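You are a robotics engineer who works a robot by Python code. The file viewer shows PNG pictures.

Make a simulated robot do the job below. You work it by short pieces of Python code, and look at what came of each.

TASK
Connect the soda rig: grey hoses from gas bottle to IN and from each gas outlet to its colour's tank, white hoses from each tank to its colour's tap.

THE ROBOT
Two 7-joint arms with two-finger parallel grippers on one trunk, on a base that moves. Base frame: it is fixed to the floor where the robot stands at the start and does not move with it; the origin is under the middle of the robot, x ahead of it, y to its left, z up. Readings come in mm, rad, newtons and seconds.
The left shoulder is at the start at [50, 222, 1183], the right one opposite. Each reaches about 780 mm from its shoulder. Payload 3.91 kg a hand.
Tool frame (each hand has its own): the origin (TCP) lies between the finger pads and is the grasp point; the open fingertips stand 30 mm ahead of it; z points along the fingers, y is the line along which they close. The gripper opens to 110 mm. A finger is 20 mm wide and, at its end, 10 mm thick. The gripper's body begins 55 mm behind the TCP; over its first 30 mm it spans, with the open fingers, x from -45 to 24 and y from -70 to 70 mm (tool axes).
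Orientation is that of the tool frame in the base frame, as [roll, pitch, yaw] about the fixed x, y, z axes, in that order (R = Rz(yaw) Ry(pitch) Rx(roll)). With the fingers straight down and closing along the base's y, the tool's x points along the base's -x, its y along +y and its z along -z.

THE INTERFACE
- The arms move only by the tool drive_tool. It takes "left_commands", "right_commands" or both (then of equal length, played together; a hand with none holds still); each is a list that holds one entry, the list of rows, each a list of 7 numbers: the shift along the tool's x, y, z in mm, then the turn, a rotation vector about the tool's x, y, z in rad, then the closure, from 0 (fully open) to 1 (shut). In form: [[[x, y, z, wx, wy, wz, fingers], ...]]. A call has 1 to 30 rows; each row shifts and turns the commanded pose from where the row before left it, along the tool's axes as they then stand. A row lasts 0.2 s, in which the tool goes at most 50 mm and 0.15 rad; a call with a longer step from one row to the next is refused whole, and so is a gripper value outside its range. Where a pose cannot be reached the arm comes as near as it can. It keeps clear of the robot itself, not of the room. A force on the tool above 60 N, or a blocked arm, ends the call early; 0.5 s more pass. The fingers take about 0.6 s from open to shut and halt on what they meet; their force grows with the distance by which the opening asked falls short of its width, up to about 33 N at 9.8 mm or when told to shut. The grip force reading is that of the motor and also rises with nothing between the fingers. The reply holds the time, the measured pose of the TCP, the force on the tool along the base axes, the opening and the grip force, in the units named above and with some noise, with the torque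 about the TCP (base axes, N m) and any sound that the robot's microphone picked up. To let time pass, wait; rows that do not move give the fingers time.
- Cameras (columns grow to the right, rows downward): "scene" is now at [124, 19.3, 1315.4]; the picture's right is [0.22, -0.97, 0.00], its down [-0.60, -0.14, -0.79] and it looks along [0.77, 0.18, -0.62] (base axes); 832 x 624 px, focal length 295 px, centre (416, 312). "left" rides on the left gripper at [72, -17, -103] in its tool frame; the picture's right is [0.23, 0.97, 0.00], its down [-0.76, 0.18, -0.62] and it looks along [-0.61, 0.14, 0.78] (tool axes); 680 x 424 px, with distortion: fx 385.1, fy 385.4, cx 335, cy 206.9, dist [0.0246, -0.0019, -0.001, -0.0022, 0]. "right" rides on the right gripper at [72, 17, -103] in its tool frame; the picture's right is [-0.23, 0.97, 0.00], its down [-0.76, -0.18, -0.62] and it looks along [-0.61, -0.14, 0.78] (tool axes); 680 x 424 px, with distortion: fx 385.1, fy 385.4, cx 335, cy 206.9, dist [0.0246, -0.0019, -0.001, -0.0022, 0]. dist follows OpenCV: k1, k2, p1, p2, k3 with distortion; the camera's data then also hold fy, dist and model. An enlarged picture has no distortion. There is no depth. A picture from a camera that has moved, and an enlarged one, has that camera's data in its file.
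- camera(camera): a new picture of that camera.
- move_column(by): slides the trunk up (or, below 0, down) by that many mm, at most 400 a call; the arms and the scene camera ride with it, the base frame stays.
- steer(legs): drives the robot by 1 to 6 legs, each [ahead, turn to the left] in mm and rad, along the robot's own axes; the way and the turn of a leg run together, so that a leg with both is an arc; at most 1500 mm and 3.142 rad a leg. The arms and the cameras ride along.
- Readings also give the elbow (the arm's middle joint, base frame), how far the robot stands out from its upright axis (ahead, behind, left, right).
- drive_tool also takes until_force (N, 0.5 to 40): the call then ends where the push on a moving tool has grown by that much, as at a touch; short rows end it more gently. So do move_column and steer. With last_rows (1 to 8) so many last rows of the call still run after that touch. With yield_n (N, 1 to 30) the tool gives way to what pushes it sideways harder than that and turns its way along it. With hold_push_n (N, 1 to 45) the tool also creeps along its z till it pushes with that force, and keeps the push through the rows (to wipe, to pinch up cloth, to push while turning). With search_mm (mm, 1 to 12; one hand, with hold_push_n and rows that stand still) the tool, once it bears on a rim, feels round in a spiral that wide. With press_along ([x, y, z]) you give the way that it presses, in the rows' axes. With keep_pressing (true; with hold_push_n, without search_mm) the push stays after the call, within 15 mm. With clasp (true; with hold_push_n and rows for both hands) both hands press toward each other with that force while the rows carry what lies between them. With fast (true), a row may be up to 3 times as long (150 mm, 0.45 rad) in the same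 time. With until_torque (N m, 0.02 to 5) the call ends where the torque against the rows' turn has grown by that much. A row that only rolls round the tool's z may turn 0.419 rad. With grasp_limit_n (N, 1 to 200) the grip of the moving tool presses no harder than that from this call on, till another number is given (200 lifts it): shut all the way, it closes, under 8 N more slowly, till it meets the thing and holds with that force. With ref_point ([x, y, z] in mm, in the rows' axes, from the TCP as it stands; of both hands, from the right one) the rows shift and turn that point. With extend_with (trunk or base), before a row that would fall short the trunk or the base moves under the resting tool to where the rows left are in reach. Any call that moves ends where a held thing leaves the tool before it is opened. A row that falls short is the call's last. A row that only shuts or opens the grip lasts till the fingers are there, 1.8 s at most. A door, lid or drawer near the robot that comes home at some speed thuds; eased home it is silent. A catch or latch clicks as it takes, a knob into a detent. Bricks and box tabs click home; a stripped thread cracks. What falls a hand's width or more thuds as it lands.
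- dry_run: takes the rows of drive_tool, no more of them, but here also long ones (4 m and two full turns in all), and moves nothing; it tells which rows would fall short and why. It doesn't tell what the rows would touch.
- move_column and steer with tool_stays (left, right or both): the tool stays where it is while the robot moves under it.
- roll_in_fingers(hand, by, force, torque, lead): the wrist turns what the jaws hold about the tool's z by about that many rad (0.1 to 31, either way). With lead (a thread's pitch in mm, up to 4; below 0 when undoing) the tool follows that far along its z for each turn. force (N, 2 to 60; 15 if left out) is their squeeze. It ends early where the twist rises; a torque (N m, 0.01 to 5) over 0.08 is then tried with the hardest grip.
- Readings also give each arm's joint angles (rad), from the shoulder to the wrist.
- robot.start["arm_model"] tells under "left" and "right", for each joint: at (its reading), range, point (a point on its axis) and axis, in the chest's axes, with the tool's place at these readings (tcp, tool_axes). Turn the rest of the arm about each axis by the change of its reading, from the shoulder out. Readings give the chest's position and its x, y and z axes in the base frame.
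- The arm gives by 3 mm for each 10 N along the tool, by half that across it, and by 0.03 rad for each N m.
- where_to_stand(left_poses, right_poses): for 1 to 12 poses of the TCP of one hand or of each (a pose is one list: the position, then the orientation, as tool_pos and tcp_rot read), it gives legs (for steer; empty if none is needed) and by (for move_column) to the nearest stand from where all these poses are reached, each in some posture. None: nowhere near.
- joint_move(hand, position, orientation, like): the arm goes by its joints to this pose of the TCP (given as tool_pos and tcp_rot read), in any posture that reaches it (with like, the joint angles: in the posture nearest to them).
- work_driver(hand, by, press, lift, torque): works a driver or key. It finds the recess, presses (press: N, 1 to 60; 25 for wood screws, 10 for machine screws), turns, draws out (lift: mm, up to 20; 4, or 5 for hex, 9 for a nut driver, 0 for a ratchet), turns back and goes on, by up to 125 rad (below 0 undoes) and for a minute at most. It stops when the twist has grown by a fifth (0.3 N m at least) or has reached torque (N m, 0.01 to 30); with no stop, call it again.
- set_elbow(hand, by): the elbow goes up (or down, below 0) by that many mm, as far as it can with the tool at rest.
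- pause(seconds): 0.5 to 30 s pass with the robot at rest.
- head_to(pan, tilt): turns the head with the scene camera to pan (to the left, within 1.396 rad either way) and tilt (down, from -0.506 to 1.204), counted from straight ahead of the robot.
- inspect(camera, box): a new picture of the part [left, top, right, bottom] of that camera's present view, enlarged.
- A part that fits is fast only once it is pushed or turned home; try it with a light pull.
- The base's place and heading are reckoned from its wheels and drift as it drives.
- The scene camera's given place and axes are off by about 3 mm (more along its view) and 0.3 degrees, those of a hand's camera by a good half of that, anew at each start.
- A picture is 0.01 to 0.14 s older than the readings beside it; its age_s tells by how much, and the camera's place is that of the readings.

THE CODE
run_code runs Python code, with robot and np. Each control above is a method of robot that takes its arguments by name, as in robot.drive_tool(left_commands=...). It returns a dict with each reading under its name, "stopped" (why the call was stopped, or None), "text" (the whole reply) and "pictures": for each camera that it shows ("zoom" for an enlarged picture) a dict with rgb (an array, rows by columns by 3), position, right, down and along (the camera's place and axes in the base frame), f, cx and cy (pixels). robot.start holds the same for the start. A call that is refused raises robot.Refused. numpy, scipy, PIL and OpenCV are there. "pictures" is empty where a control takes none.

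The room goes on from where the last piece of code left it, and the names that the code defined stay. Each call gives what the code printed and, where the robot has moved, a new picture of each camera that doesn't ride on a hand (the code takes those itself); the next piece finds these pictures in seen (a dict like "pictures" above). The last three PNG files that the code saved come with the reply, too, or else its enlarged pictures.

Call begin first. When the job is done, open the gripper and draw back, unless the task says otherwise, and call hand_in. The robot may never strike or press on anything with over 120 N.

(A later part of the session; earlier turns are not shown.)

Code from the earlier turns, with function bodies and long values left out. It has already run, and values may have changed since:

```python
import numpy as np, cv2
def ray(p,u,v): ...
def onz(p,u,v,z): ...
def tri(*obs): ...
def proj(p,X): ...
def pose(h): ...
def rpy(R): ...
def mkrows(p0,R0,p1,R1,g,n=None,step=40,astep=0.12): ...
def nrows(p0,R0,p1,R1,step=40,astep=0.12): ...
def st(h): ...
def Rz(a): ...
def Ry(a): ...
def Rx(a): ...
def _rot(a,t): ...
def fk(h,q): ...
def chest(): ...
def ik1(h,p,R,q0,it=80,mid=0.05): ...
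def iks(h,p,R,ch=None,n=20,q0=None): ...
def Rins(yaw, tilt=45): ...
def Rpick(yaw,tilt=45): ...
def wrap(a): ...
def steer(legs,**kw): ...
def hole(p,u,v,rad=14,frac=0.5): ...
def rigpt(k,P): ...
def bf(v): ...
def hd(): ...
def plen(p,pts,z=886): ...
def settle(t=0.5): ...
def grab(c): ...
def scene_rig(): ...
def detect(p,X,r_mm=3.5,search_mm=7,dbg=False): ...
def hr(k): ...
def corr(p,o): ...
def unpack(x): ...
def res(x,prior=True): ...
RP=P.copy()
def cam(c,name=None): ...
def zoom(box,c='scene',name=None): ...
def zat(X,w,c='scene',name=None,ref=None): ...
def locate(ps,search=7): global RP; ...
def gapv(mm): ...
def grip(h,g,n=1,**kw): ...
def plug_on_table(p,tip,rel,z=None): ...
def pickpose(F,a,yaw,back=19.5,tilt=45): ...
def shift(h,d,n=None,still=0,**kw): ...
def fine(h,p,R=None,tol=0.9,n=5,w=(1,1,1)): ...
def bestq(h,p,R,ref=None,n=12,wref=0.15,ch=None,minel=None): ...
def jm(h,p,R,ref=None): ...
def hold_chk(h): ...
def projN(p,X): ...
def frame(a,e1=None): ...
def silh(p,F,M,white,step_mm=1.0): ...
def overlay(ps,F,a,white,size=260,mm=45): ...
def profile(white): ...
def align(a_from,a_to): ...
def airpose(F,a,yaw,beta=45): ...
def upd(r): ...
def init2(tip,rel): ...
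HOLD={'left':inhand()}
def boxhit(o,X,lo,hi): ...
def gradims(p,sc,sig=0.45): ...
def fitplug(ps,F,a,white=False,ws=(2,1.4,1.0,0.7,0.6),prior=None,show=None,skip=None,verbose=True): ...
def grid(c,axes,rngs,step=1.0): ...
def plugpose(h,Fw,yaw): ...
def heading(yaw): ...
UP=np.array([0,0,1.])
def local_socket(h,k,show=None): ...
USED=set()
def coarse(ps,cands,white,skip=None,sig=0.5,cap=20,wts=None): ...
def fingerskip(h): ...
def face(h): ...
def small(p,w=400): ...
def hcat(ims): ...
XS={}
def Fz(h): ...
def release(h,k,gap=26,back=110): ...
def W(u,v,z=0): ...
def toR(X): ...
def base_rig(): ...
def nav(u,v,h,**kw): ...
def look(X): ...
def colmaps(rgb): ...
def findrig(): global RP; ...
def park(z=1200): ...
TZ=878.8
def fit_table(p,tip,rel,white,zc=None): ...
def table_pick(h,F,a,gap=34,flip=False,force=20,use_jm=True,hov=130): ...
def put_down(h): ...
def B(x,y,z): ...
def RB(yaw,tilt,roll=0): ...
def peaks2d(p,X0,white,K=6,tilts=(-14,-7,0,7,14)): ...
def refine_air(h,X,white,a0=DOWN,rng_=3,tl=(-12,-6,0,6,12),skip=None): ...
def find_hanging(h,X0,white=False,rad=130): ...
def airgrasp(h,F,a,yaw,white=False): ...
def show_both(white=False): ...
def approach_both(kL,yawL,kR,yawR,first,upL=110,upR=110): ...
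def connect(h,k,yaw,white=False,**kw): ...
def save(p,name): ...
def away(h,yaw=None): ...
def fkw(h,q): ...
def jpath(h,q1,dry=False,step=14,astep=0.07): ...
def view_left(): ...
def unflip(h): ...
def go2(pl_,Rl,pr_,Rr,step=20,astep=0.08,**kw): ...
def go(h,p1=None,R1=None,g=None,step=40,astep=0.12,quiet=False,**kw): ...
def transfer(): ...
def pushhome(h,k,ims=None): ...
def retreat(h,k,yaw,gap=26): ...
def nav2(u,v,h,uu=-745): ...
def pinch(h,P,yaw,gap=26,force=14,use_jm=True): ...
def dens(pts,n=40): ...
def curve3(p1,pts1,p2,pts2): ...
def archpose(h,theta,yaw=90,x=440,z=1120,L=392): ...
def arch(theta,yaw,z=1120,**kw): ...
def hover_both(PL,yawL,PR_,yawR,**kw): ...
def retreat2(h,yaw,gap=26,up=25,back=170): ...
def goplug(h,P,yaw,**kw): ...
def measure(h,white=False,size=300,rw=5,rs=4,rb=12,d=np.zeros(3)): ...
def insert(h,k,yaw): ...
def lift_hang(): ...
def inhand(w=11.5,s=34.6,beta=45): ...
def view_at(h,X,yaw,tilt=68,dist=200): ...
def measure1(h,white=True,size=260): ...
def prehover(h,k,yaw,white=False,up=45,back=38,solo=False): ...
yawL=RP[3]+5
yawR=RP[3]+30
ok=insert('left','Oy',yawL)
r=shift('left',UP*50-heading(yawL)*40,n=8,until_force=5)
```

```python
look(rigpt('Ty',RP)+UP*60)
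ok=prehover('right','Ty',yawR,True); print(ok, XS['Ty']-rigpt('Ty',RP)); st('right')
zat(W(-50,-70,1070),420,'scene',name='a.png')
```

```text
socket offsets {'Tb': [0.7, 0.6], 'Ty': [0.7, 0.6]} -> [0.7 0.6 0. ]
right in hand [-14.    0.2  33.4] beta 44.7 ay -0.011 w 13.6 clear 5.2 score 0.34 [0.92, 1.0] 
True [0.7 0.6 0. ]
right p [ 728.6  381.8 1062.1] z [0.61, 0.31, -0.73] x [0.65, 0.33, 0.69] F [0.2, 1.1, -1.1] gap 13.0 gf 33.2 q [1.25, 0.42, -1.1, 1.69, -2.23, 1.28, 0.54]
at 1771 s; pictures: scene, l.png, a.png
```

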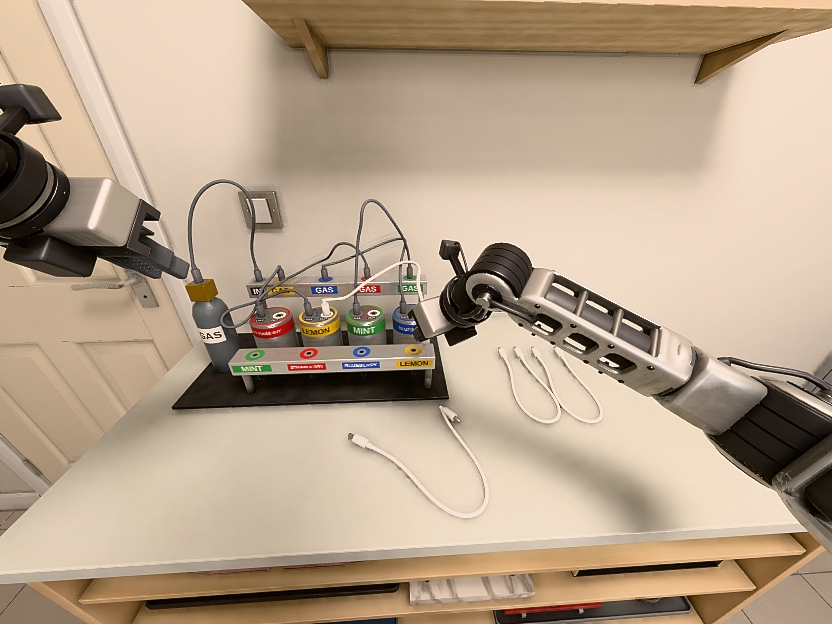

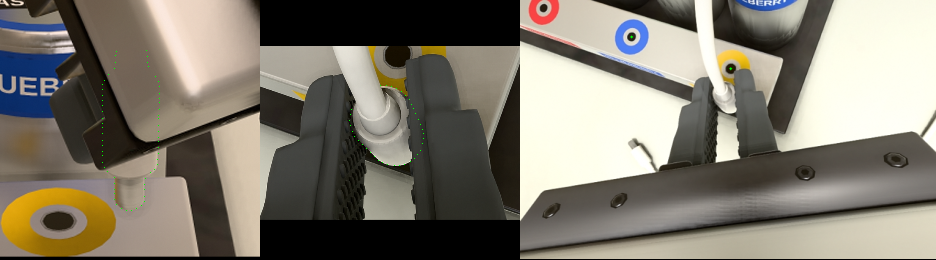

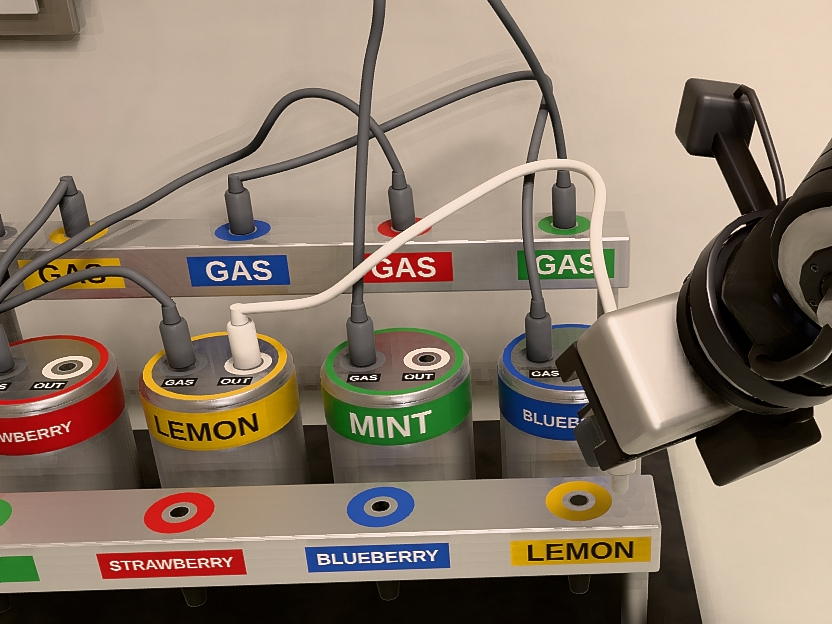

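```python
ok=insert('right','Ty',yawR); print(ok)
```

```text
hover [ 0.5 -0.  19.6] [-0.2, -0.4, -1.0]
entered [-0.5 -2.3  8.7] [-0.2, -1.3, 4.6]
  > heard: snap
['push z0.7 F9', 'pull z-0.3 F-3.4'] Ty SEATED
True
at 1785 s; pictures: scene, a.png
```

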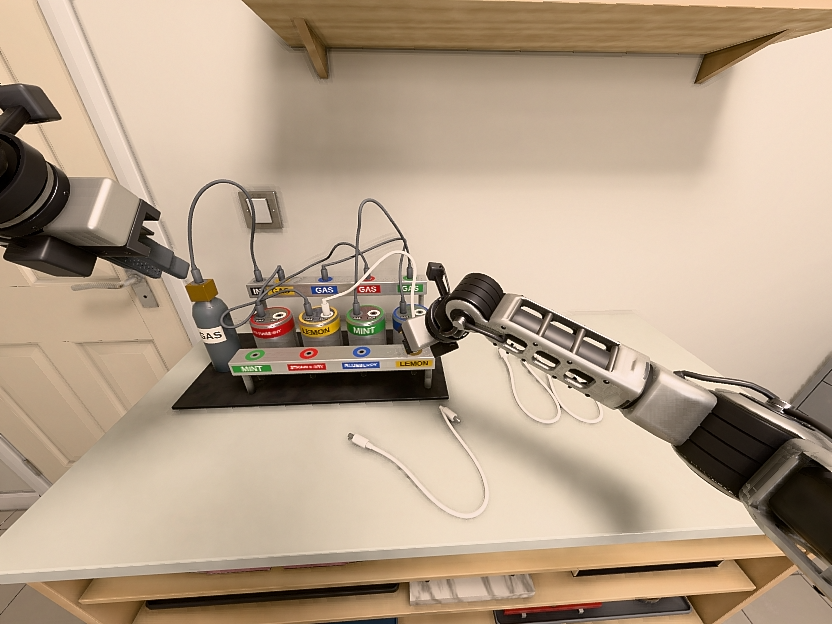

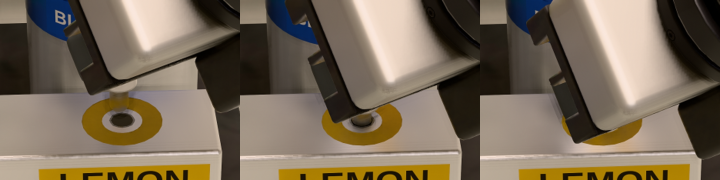

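```python
print(retreat2('right',yawR,gap=26,up=25,back=110))
r=shift('right',UP*70,n=6,until_force=5)
away('right'); st('right')
look(W(-50,-20,1050))
zat(W(-50,0,1070),520,'scene',name='a.png'); print(USED)
```

```text
True
right p [ 567.6  110.4 1222.2] z [0.7, -0.09, -0.71] x [0.7, -0.09, 0.71] F [0.6, 0.7, 0.0] gap 26.1 gf 0.1 q [1.38, 1.18, -0.65, 2.18, -1.85, 1.74, 0.81]
{'Mg', 'My', 'Oy', 'Mr', 'Gb', 'Ty', 'IN', 'Gr', 'Gy', 'Gg', 'B', 'Mb'}
at 1801 s; pictures: scene, a.png
```

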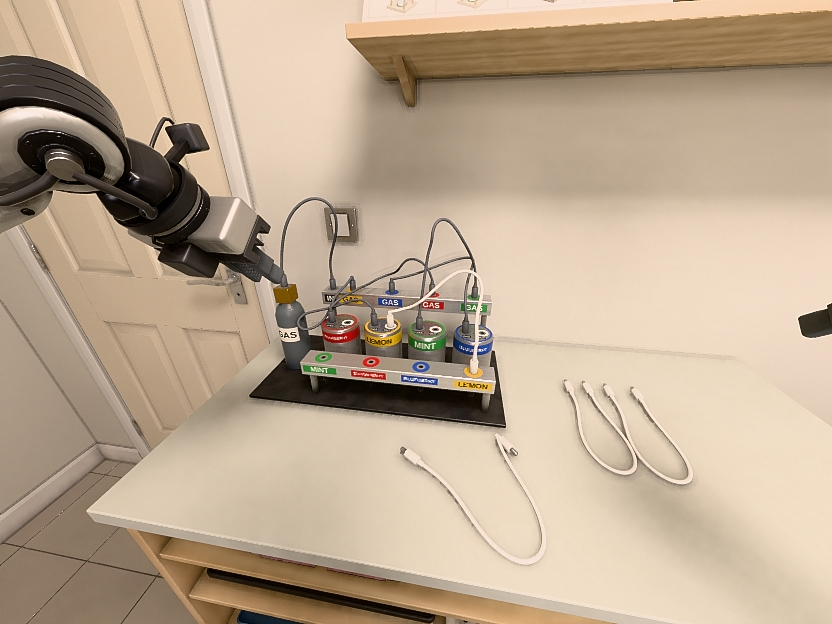

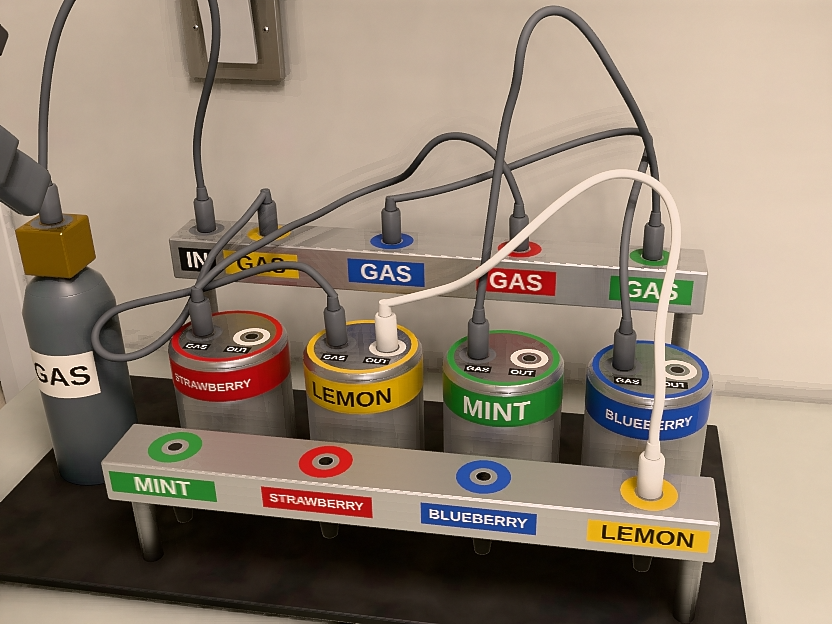

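```python
print(base_rig())
look(W(-230,-30,TZ))
zh=zat(W(-235,-30,TZ+7),160,'scene',name='a.png')
```

```text
(np.float64(-689.8832012213354), np.float64(-119.62079632542448), np.float64(-4.426290426162094))
at 1802 s; pictures: scene, a.png
```

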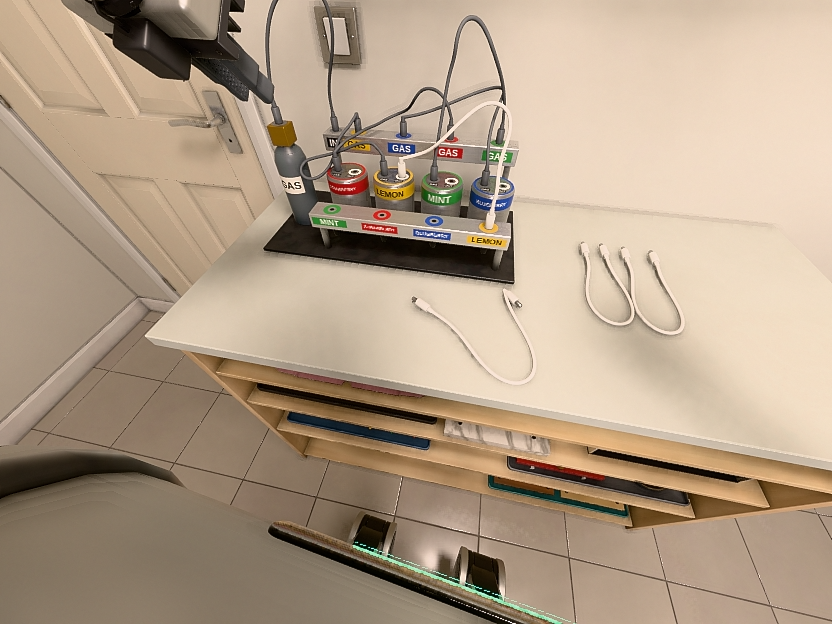

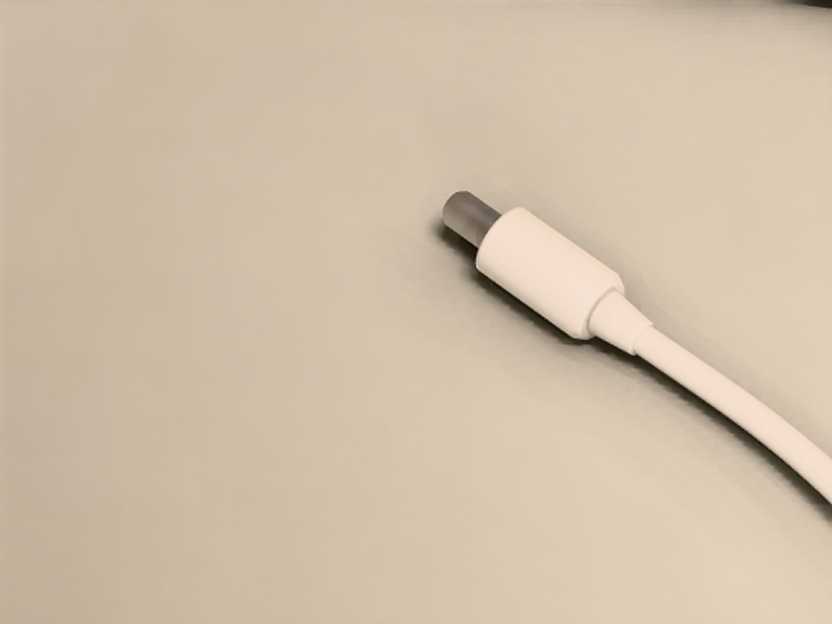

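```python
park()
nav2(-735,60,0)
look(W(-50,0,1000)); findrig(); print(base_rig())
look(W(-230,-30,TZ))
zh=zat(W(-235,-30,TZ+7),160,'scene',name='a.png')
```

```text
base [129.3, 468.4, -0.128] chest [127.3, 469.0, 1183.9]
base [163.9, 643.1, -0.13] chest [162.9, 640.9, 1184.7]
in rig frame [-718.5   57.5   -4.7]
coarse rig [880.7 548.    1.8  -2.8] score 5.5
rig [881.1, 547.12, 1.78, -2.7] 7 rms 0.05
(np.float64(-721.8261269505921), np.float64(59.81891245368193), np.float64(-4.877045916001967))
at 1818 s; pictures: scene, a.png
```

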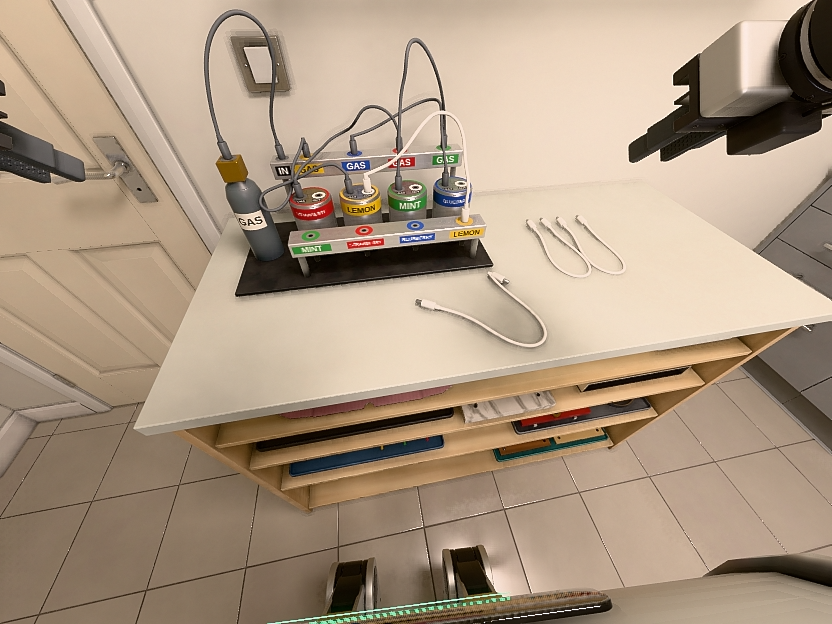

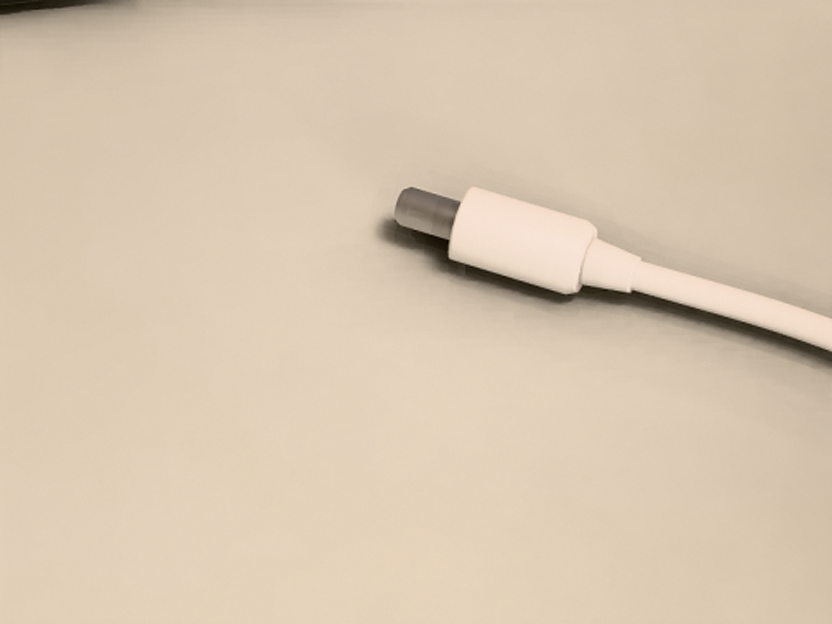

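```python
F1,a1,ov=fit_table(zh,(400,205),(636,275),True); save(ov,'b.png'); print(toR(F1),a1)
ok=table_pick('right',F1,a1); print(ok)
```

```text
face [665.2 513.6 886.3] yaw 54.7 len 49.7
plug F [665.6 513.7 886. ] a [0.603, 0.797, -0.027] inl [1.0]
[-213.6  -43.6  886. ] [ 0.6  0.8 -0. ]
right p [ 657.6  503.5 1037.8] z [-0.0, 0.0, -1.0] x [0.6, 0.8, -0.0] F [0.0, 0.8, -0.2] gap 26.1 gf 0.0 q [1.72, 0.34, -1.65, 1.34, -1.43, 1.57, -0.06]
STOPPED: stopped in row 9 (right hand): the force on the tool changed by as much as was asked; the commanded pose now lies on the row's line, as far along as the tool go
touch at 910.5
right p [658.8 503.8 934.6] z [-0.0, -0.0, -1.0] x [0.6, 0.8, -0.0] F [-0.2, -0.2, -0.2] gap 13.8 gf 19.7 q [1.55, 0.32, -1.74, 1.32, -1.55, 1.4, -0.06]
True
at 1833 s; pictures: scene, b.png, a.png
```

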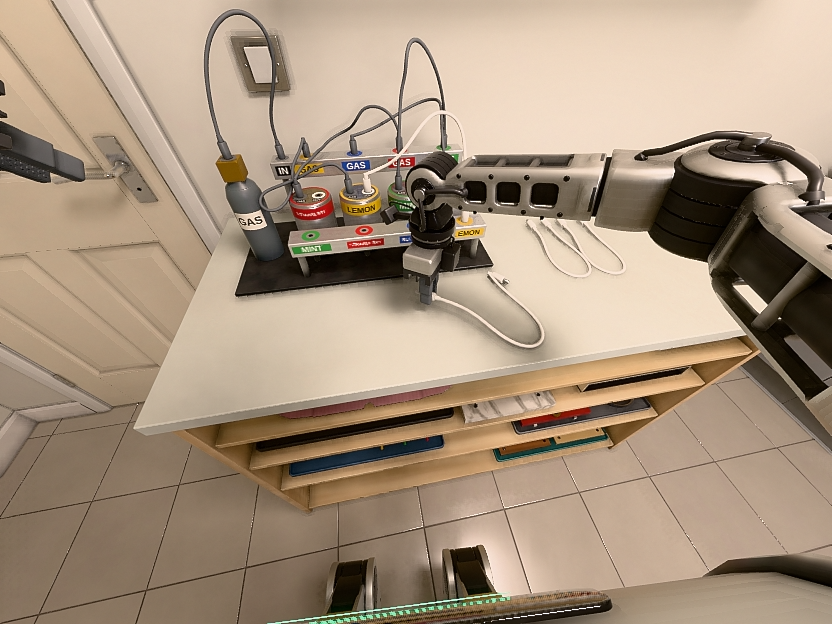

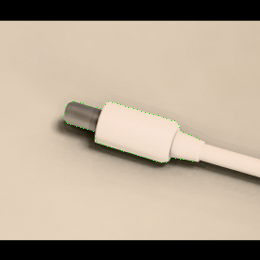

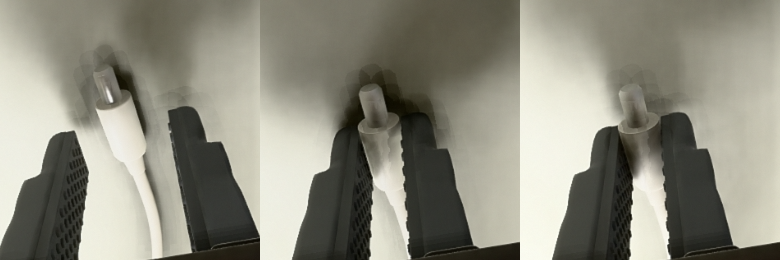

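```python
shift('right',-heading(RP[3])*30+UP*20,n=5)
ok=lift_hang(); print(ok)
if ok:
    view_left(); F,a=find_hanging('left',B(420,-30,990),True,rad=160)
```

```text
path  [[660.0, 522.0, 1118.0], [659.0, 534.0, 1216.0], [624.0, 538.0, 1323.0], [580.0, 536.0, 1390.0]]
right p [ 580.4  537.3 1388.7] z [0.66, 0.75, -0.09] x [0.05, 0.08, 1.0] F [0.3, 0.8, -0.6] gap 13.8 gf 19.2 q [1.83, 0.86, -1.06, 2.0, -1.61, 0.72, 0.45]
True
found [612.3 521.4 969.4] score 1.63
plug F [615.3 517.4 963.2] a [-0.026, -0.046, -0.999] inl [0.17, 0.45]
doubtful
at 1854 s; pictures: scene, a.png, b.png
```

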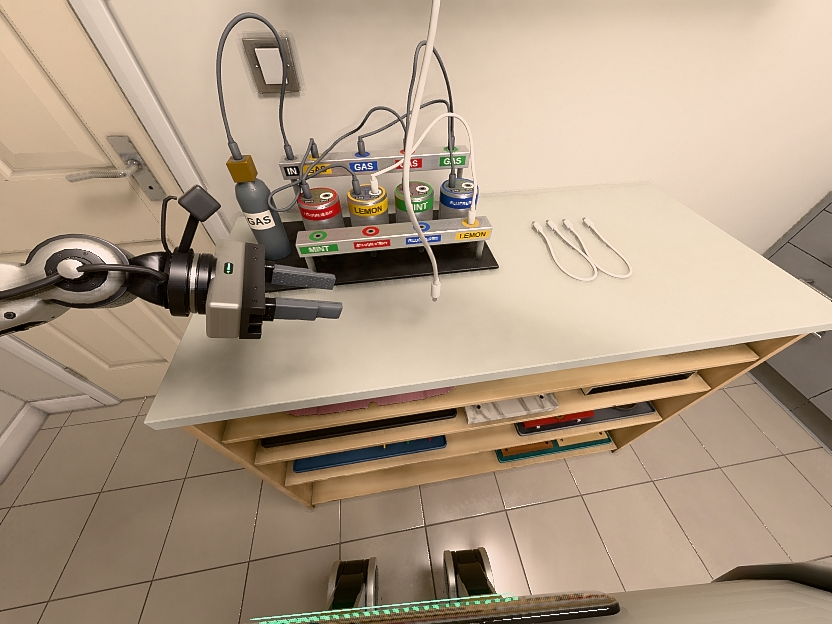

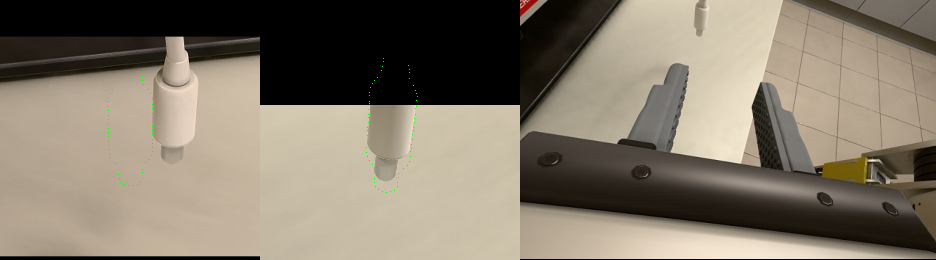

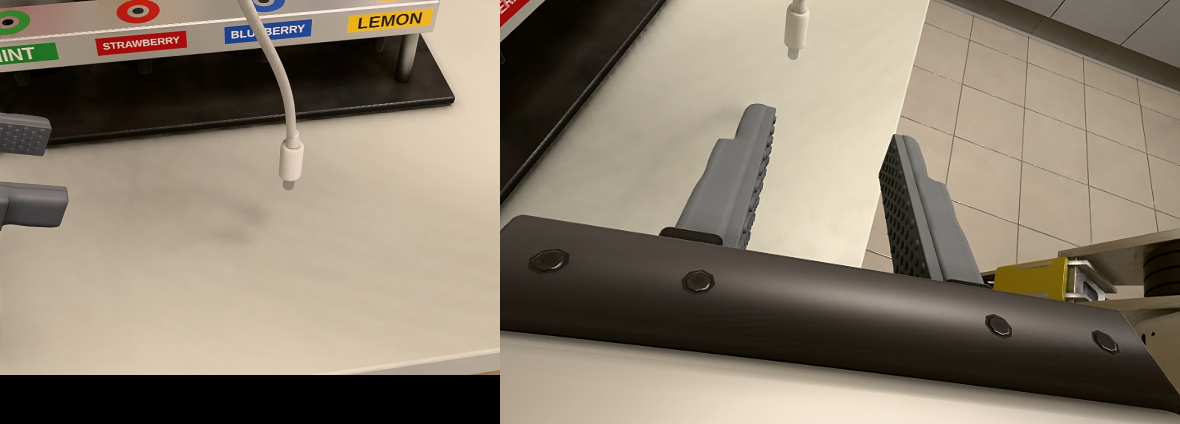

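```python
settle(4)
F,a=find_hanging('left',np.array([612,515,970.]),True,rad=100)
```

```text
nothing found
at 1859 s; pictures: scene, a.png
```

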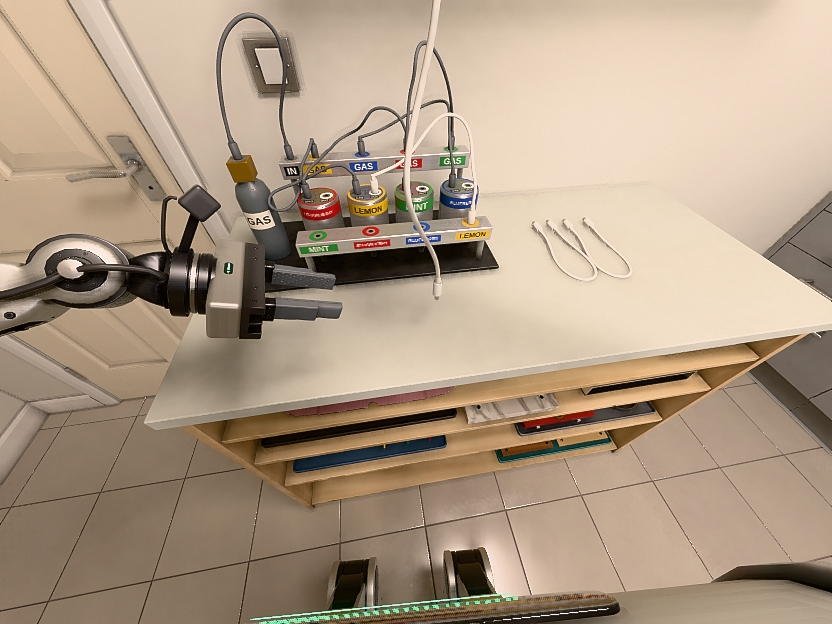

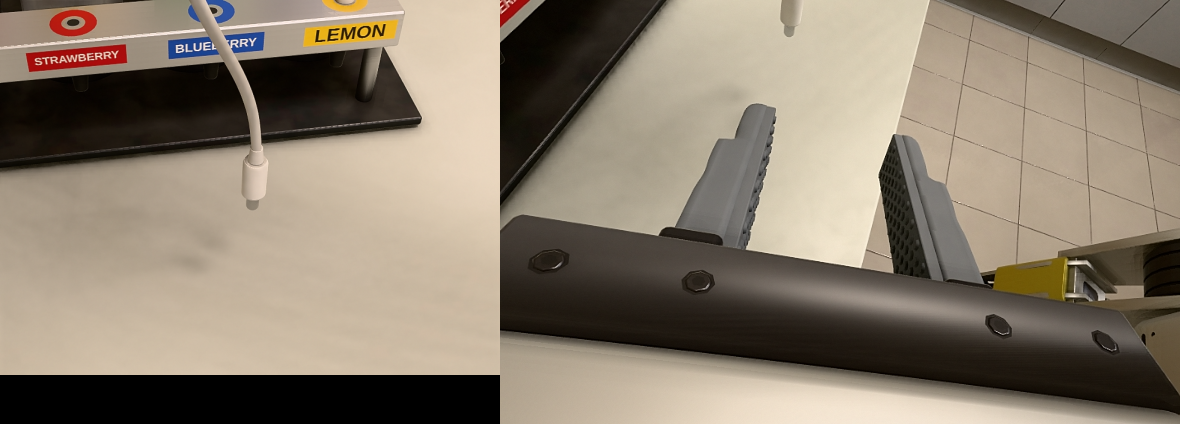

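```python
go('left',B(420,70,1060),RB(-75,70),quiet=True); settle(8)
ims=[]
for i in range(4):
    ims.append(cam('left')['rgb'][0:260,200:400]); settle(0.5)
save(hcat(ims),'b.png')
F,a=find_hanging('left',np.array([612,515,970.]),True,rad=100)
```

```text
found [617.  510.8 972.8] score 1.94
plug F [616.3 511.3 961.6] a [0.011, -0.011, -1.0] inl [0.93, 0.93]
at 1870 s; pictures: scene, b.png, a.png
```

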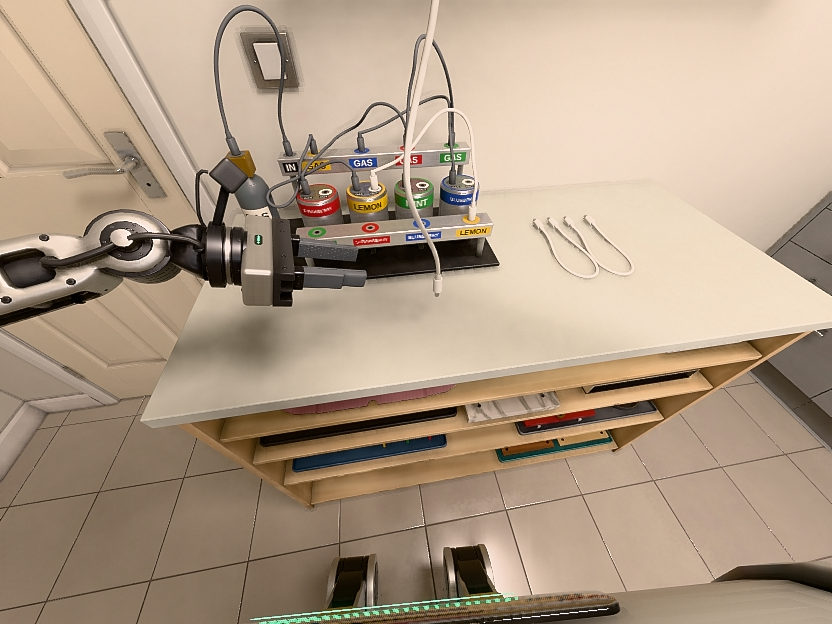

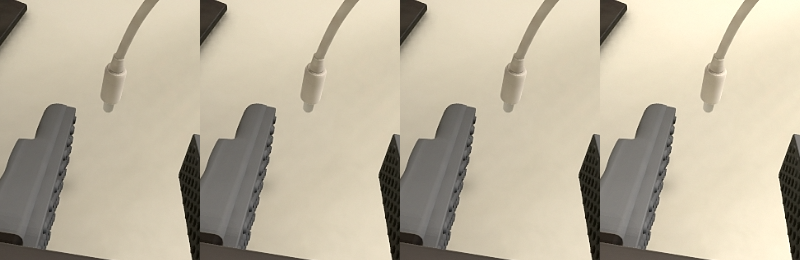

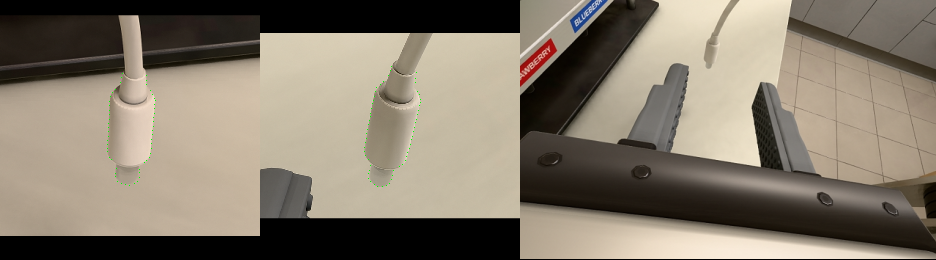

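```python
ok=airgrasp('left',F,a,hd()-65,True); print(ok)
```

```text
moved [-2.3 -0.8] score 0.89
 moved [ 0.8 -0.8] score 0.89
left p [612.5 524.9 995.8] z [0.22, -0.68, -0.7] x [0.2, -0.67, 0.72] F [0.4, 0.2, 0.2] gap 12.7 gf 33.2 q [1.68, 0.46, -1.85, 1.84, -1.85, 0.56, 0.42]
in hand [-15.9  -0.9  32.9]
True
at 1880 s; pictures: scene, a.png
```

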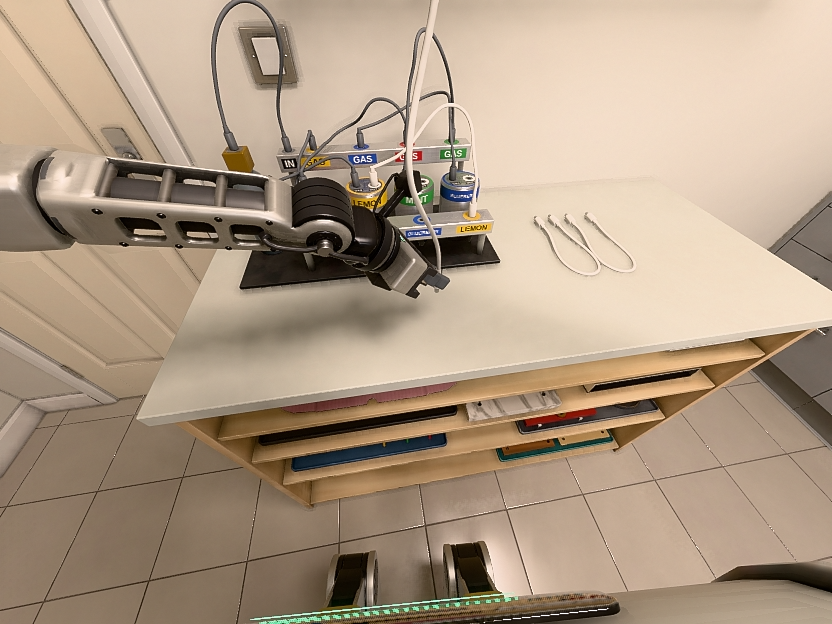

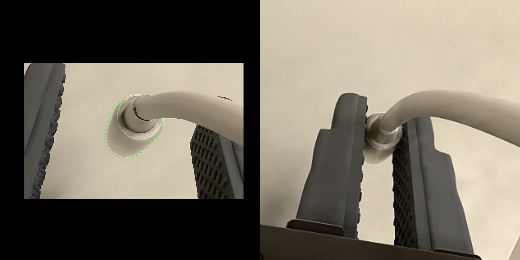

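```python
ok=transfer(); print(ok)
if ok: F,a=find_hanging('right',B(460,-10,1010),True,rad=170)
```

```text
True
nothing found
at 1904 s; pictures: scene, a.png
```

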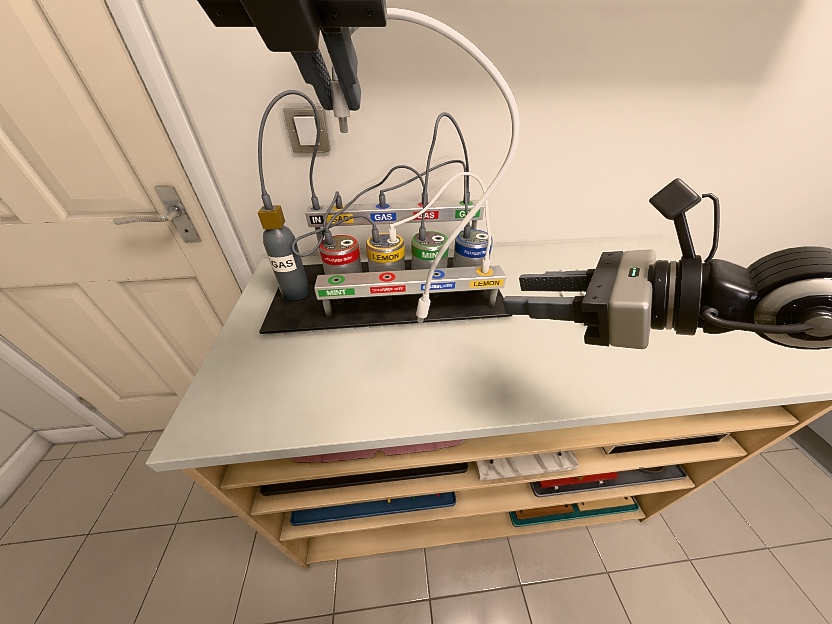

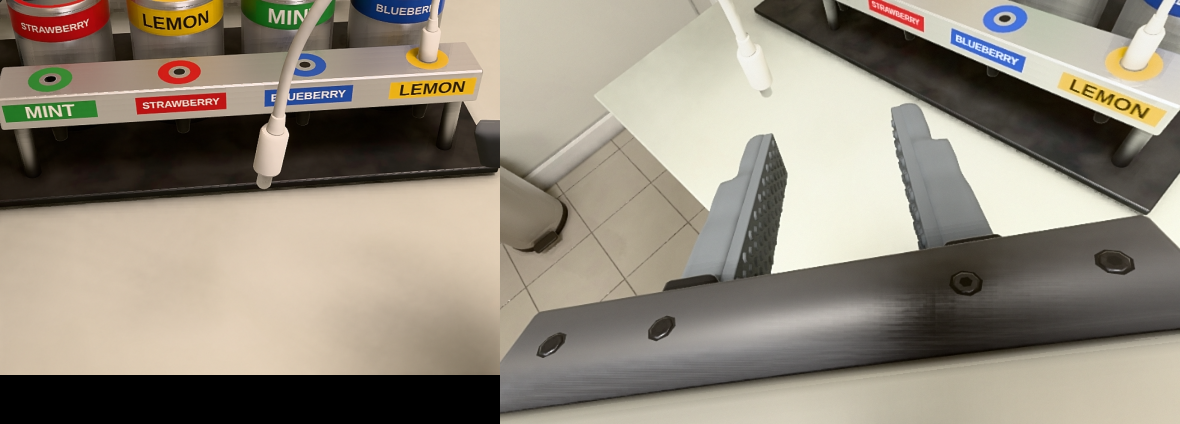

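```python
ps=cam('scene'); pr=cam('right')
X,e=tri((ps,423,309),(pr,255,68)); print(X,e)
Xh,e=tri((ps,427,290),(pr,238,30)); print(Xh,e)
F,a,inl,ov=refine_air('right',X,True,rng_=6); save(ov,'a.png')
```

```text
[ 587.9  564.4 1059.4] [0.0, 0.0]
[ 587.3  559.5 1089.7] [1.1, 1.1]
plug F [ 588.8  566.3 1048. ] a [0.028, 0.146, -0.989] inl [0.9, 0.92]
at 1908 s; pictures: a.png
```

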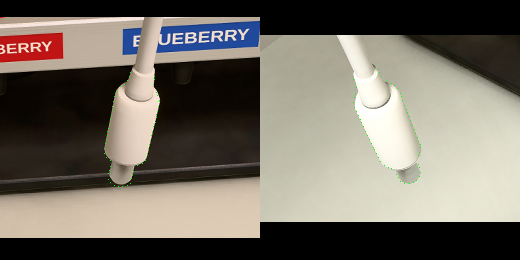

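```python
ok=airgrasp('right',F,a,hd()+8,True); print(ok)
if ok:
    import shutil; shutil.copy('a.png','b.png') if __import__('os').path.exists('a.png') else None
    show_both(True)
```

```text
> right hand out of reach, approached as far as the arm can: row 3 (row 3: joint 4 at its end (1 is at the shoulder); short by 15.0 mm and 0.105 rad)
err 101.1 0.671 right p [ 530.7  466.5 1105.3] z [0.7, 0.56, -0.44] x [0.39, 0.22, 0.89] F [-0.4, -0.9, 0.6] gap 43.9 gf 0.0 q [1.05, 1.28, -0.97, 2.51, -2.1, 0.73, 0.65]
  > right hand out of reach, approached as far as the arm can: row 1 (row 1: joint 4 at its end (1 is at the shoulder); short by 15.0 mm and 0.105 rad)
err 96.9 0.660 right p [ 531.5  467.3 1104.8] z [0.7, 0.55, -0.45] x [0.4, 0.21, 0.89] F [-0.3, 0.1, -0.3] gap 43.9 gf 0.1 q [1.05, 1.26, -0.97, 2.51, -2.11, 0.75, 0.67]
 moved [-2.2  1.5] score 1.00
 moved [ 0.  -1.5] score 0.92
right p [ 573.9  559.9 1081.6] z [0.73, 0.11, -0.68] x [0.68, -0.1, 0.72] F [0.1, -0.8, -0.8] gap 12.5 gf 33.2 q [1.34, 0.46, -1.24, 2.27, -2.43, 1.72, 1.49]
in hand [-16.4  -1.3  32.6]
True
left in hand [-12.5  -1.7  32. ] beta 41.9 ay 0.000 w 13.1 clear 3.2 score 0.44 [0.69, 0.83] 
right in hand [-15.8   1.8  33.9] beta 44.1 ay 0.005 w 12.6 clear 6.8 score 0.40 [0.96, 0.57]
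at 1936 s; pictures: scene, b.png, a.png
```

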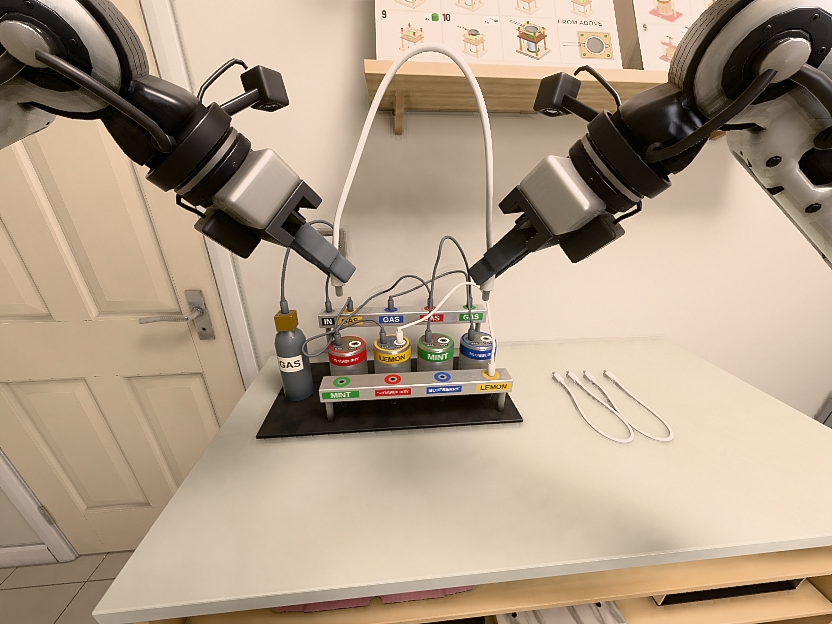

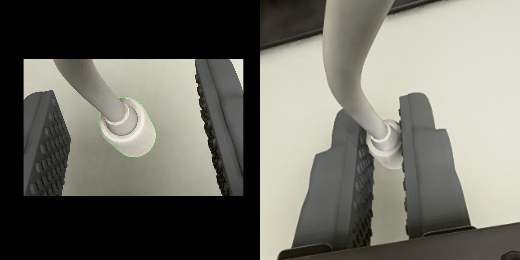

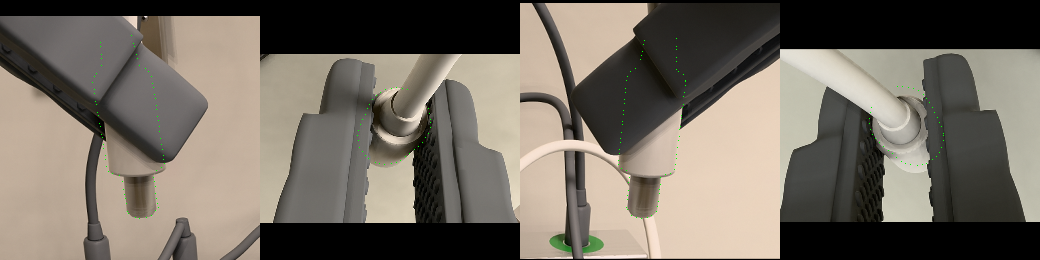

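```python
print(HOLD)
for h in ('left','right'):
    Fh,ah=HOLD[h]; HOLD[h]=(np.array([Fh[0],0,Fh[2]]),ah)
nav2(-690,10,-3)
look(W(-50,0,1000)); findrig(); print(base_rig())
yawL=RP[3]+8; yawR=RP[3]+35
ok=hover_both(W(-110,125,1130),yawL,W(-190,-60,1130),yawR,step=12,until_force=5); print(ok); st('left'); st('right')
look(rigpt('Or',RP)+UP*60)
zat(rigpt('Or',RP)+UP*40,260,'scene',name='a.png')
```

```text
{'left': (array([-12.5,  -1.7,  32. ]), array([-0.7,  0. ,  0.7])), 'right': (array([-15.8,   1.8,  33.9]), array([-0.7,  0. ,  0.7]))}
base [137.1, 642.0, -0.136] chest [139.7, 643.8, 1181.5]
base [137.7, 594.0, -0.149] chest [138.9, 594.8, 1181.3]
in rig frame [-743.6   12.6   -6. ]
base [191.0, 588.2, -0.155] chest [192.0, 586.3, 1181.2]
coarse rig [884.1 559.1   1.8  -1.7] score 5.0
rig [883.25, 558.11, 1.77, -1.92] 6 rms 0.05
(np.float64(-692.003357714792), np.float64(4.956378744833626), np.float64(-6.923356606686391))
True
left p [ 764.1  684.5 1163. ] z [0.67, 0.07, -0.74] x [0.74, 0.08, 0.67] F [-0.5, 0.5, -0.9] gap 12.6 gf 32.6 q [1.95, 0.69, -1.66, 1.77, -1.97, 1.49, 1.34]
right p [ 679.8  497.4 1166.2] z [0.58, 0.39, -0.71] x [0.6, 0.39, 0.7] F [0.2, -0.4, 0.4] gap 12.5 gf 33.3 q [1.5, 0.49, -1.07, 1.84, -1.93, 1.38, 0.55]
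at 1960 s; pictures: scene, a.png
```

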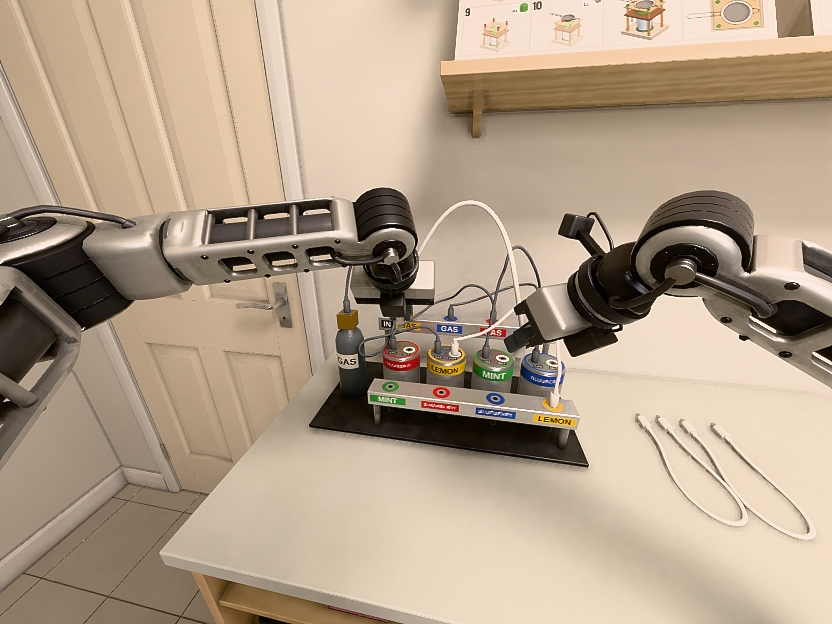

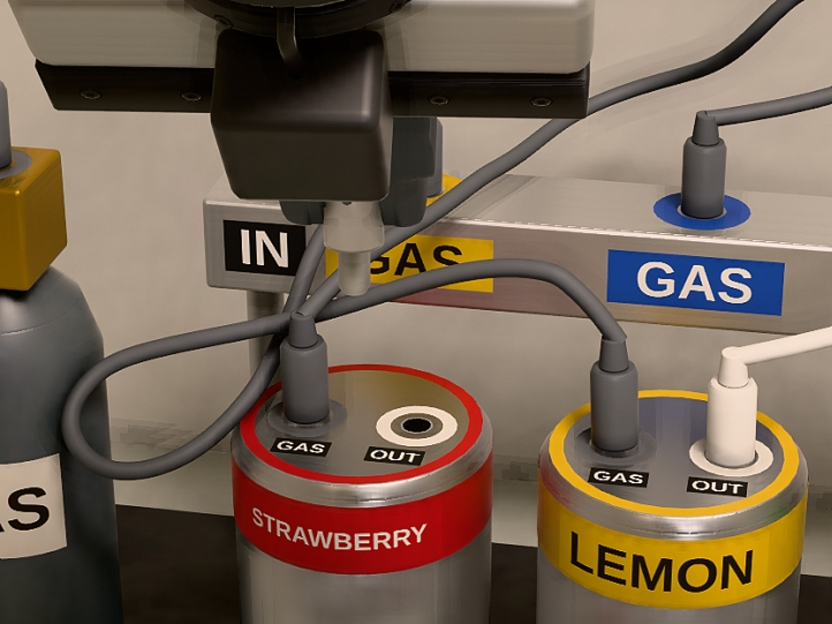

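```python
ok=prehover('left','Or',yawL,True); print(ok, XS['Or']-rigpt('Or',RP),HOLD['left']); st('left')
```

```text
socket offsets {'Or': [-0.1, -0.7], 'Og': [0.2, -1.1]} -> [-0.  -0.7  0. ]
left in hand [-13.4  -0.2  32.5] beta 40.8 ay -0.001 w 12.5 clear 4.2 score 0.43 [0.98, 0.69] 
True [-0.  -0.7  0. ] (array([-13.4,  -0.2,  32.5]), array([-0.7, -0. ,  0.8]))
left p [ 839.   684.9 1092.1] z [0.66, 0.07, -0.75] x [0.74, 0.08, 0.67] F [-0.3, -0.6, -0.5] gap 12.6 gf 33.0 q [1.8, 0.59, -1.74, 1.48, -2.06, 1.27, 1.25]
at 1966 s; pictures: scene, l.png
```

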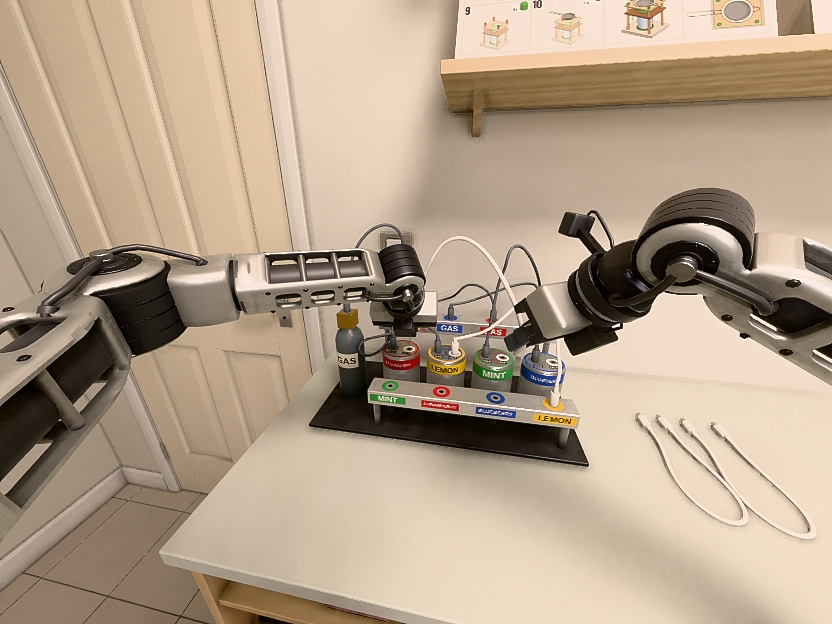

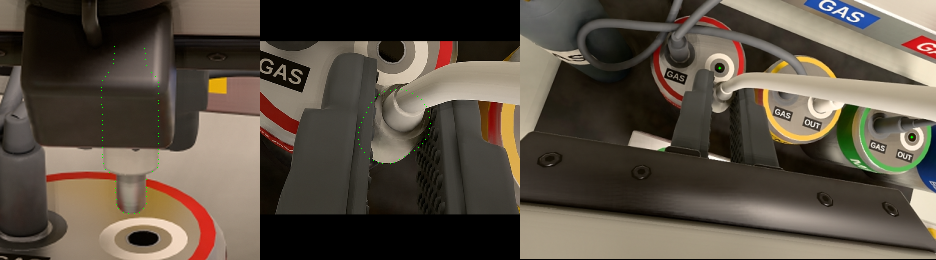

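```python
goplug('right',W(-170,-40,1100),yawR)
ok=insert('left','Or',yawL); print(ok)
```

```text
hover [-1.3 -0.1 19.1] [-1.1, -0.4, 0.5]
STOPPED: stopped in row 14 (left hand): the force on the tool changed by as much as was asked; the commanded pose now lies on the row's line, as far along as the tool go
entered [1.7 1.1 9.7] [-0.7, 0.2, 0.2]
  > heard: snap
['push z5.7 F14', 'push z4.0 F16', 'push z1.1 F17', 'pull z1.1 F6.5', 'pull z0.1 F-0.6', 'pull z0.1 F-6.3'] Or SEATED
True
at 1990 s; pictures: scene, a.png
```

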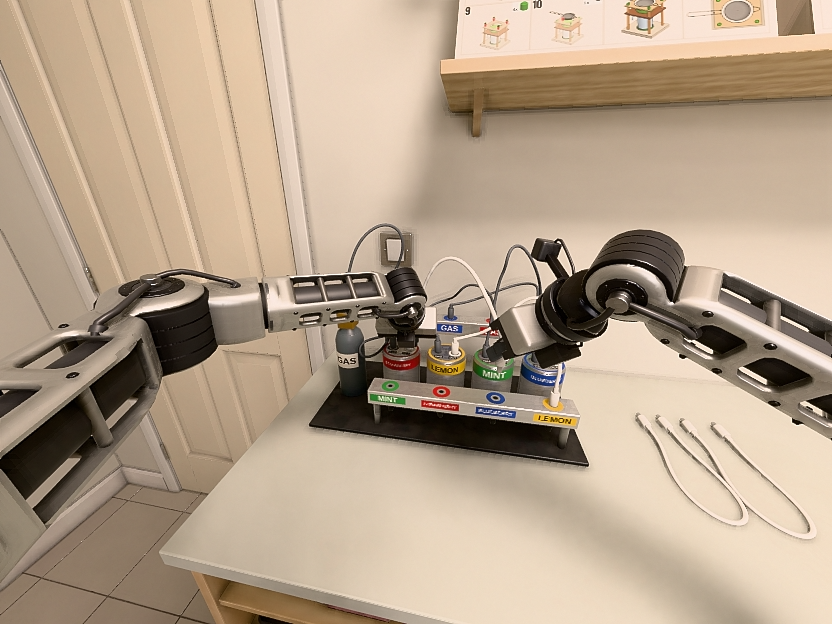

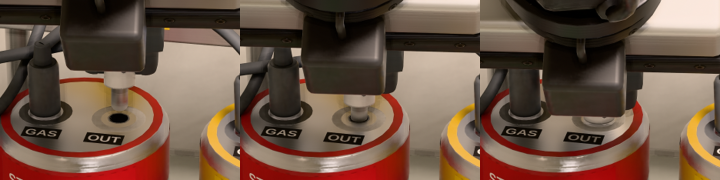

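```python
print(retreat2('left',yawL-15,gap=21,up=30,back=110))
r=shift('left',UP*50-heading(yawL-30)*40,n=8,until_force=5); print(r['stopped'])
away('left')
look(rigpt('Tr',RP)+UP*60)
ok=prehover('right','Tr',yawR,True); print(ok, XS['Tr']-rigpt('Tr',RP),HOLD['right']); st('right')
zat(W(-50,60,1070),420,'scene',name='a.png')
```

```text
True
None
socket offsets {'Tg': [-0.0, -1.1], 'Tr': [-0.9, -1.0], 'Tb': [-1.3, -0.8]} -> [-0.8 -1.   0. ]
right in hand [-15.6   1.9  38. ] beta 44.1 ay 0.007 w 15.6 clear 9.6 score 0.39 [0.98, 0.8] 
True [-0.8 -1.   0. ] (array([-15.6,   1.9,  38. ]), array([-0.7,  0. ,  0.7]))
right p [ 743.5  582.9 1063.6] z [0.59, 0.38, -0.71] x [0.6, 0.39, 0.7] F [-1.3, -0.2, -0.2] gap 12.9 gf 33.1 q [1.37, 0.21, -1.24, 1.52, -2.18, 1.16, 0.55]
at 2010 s; pictures: scene, l.png, a.png
```

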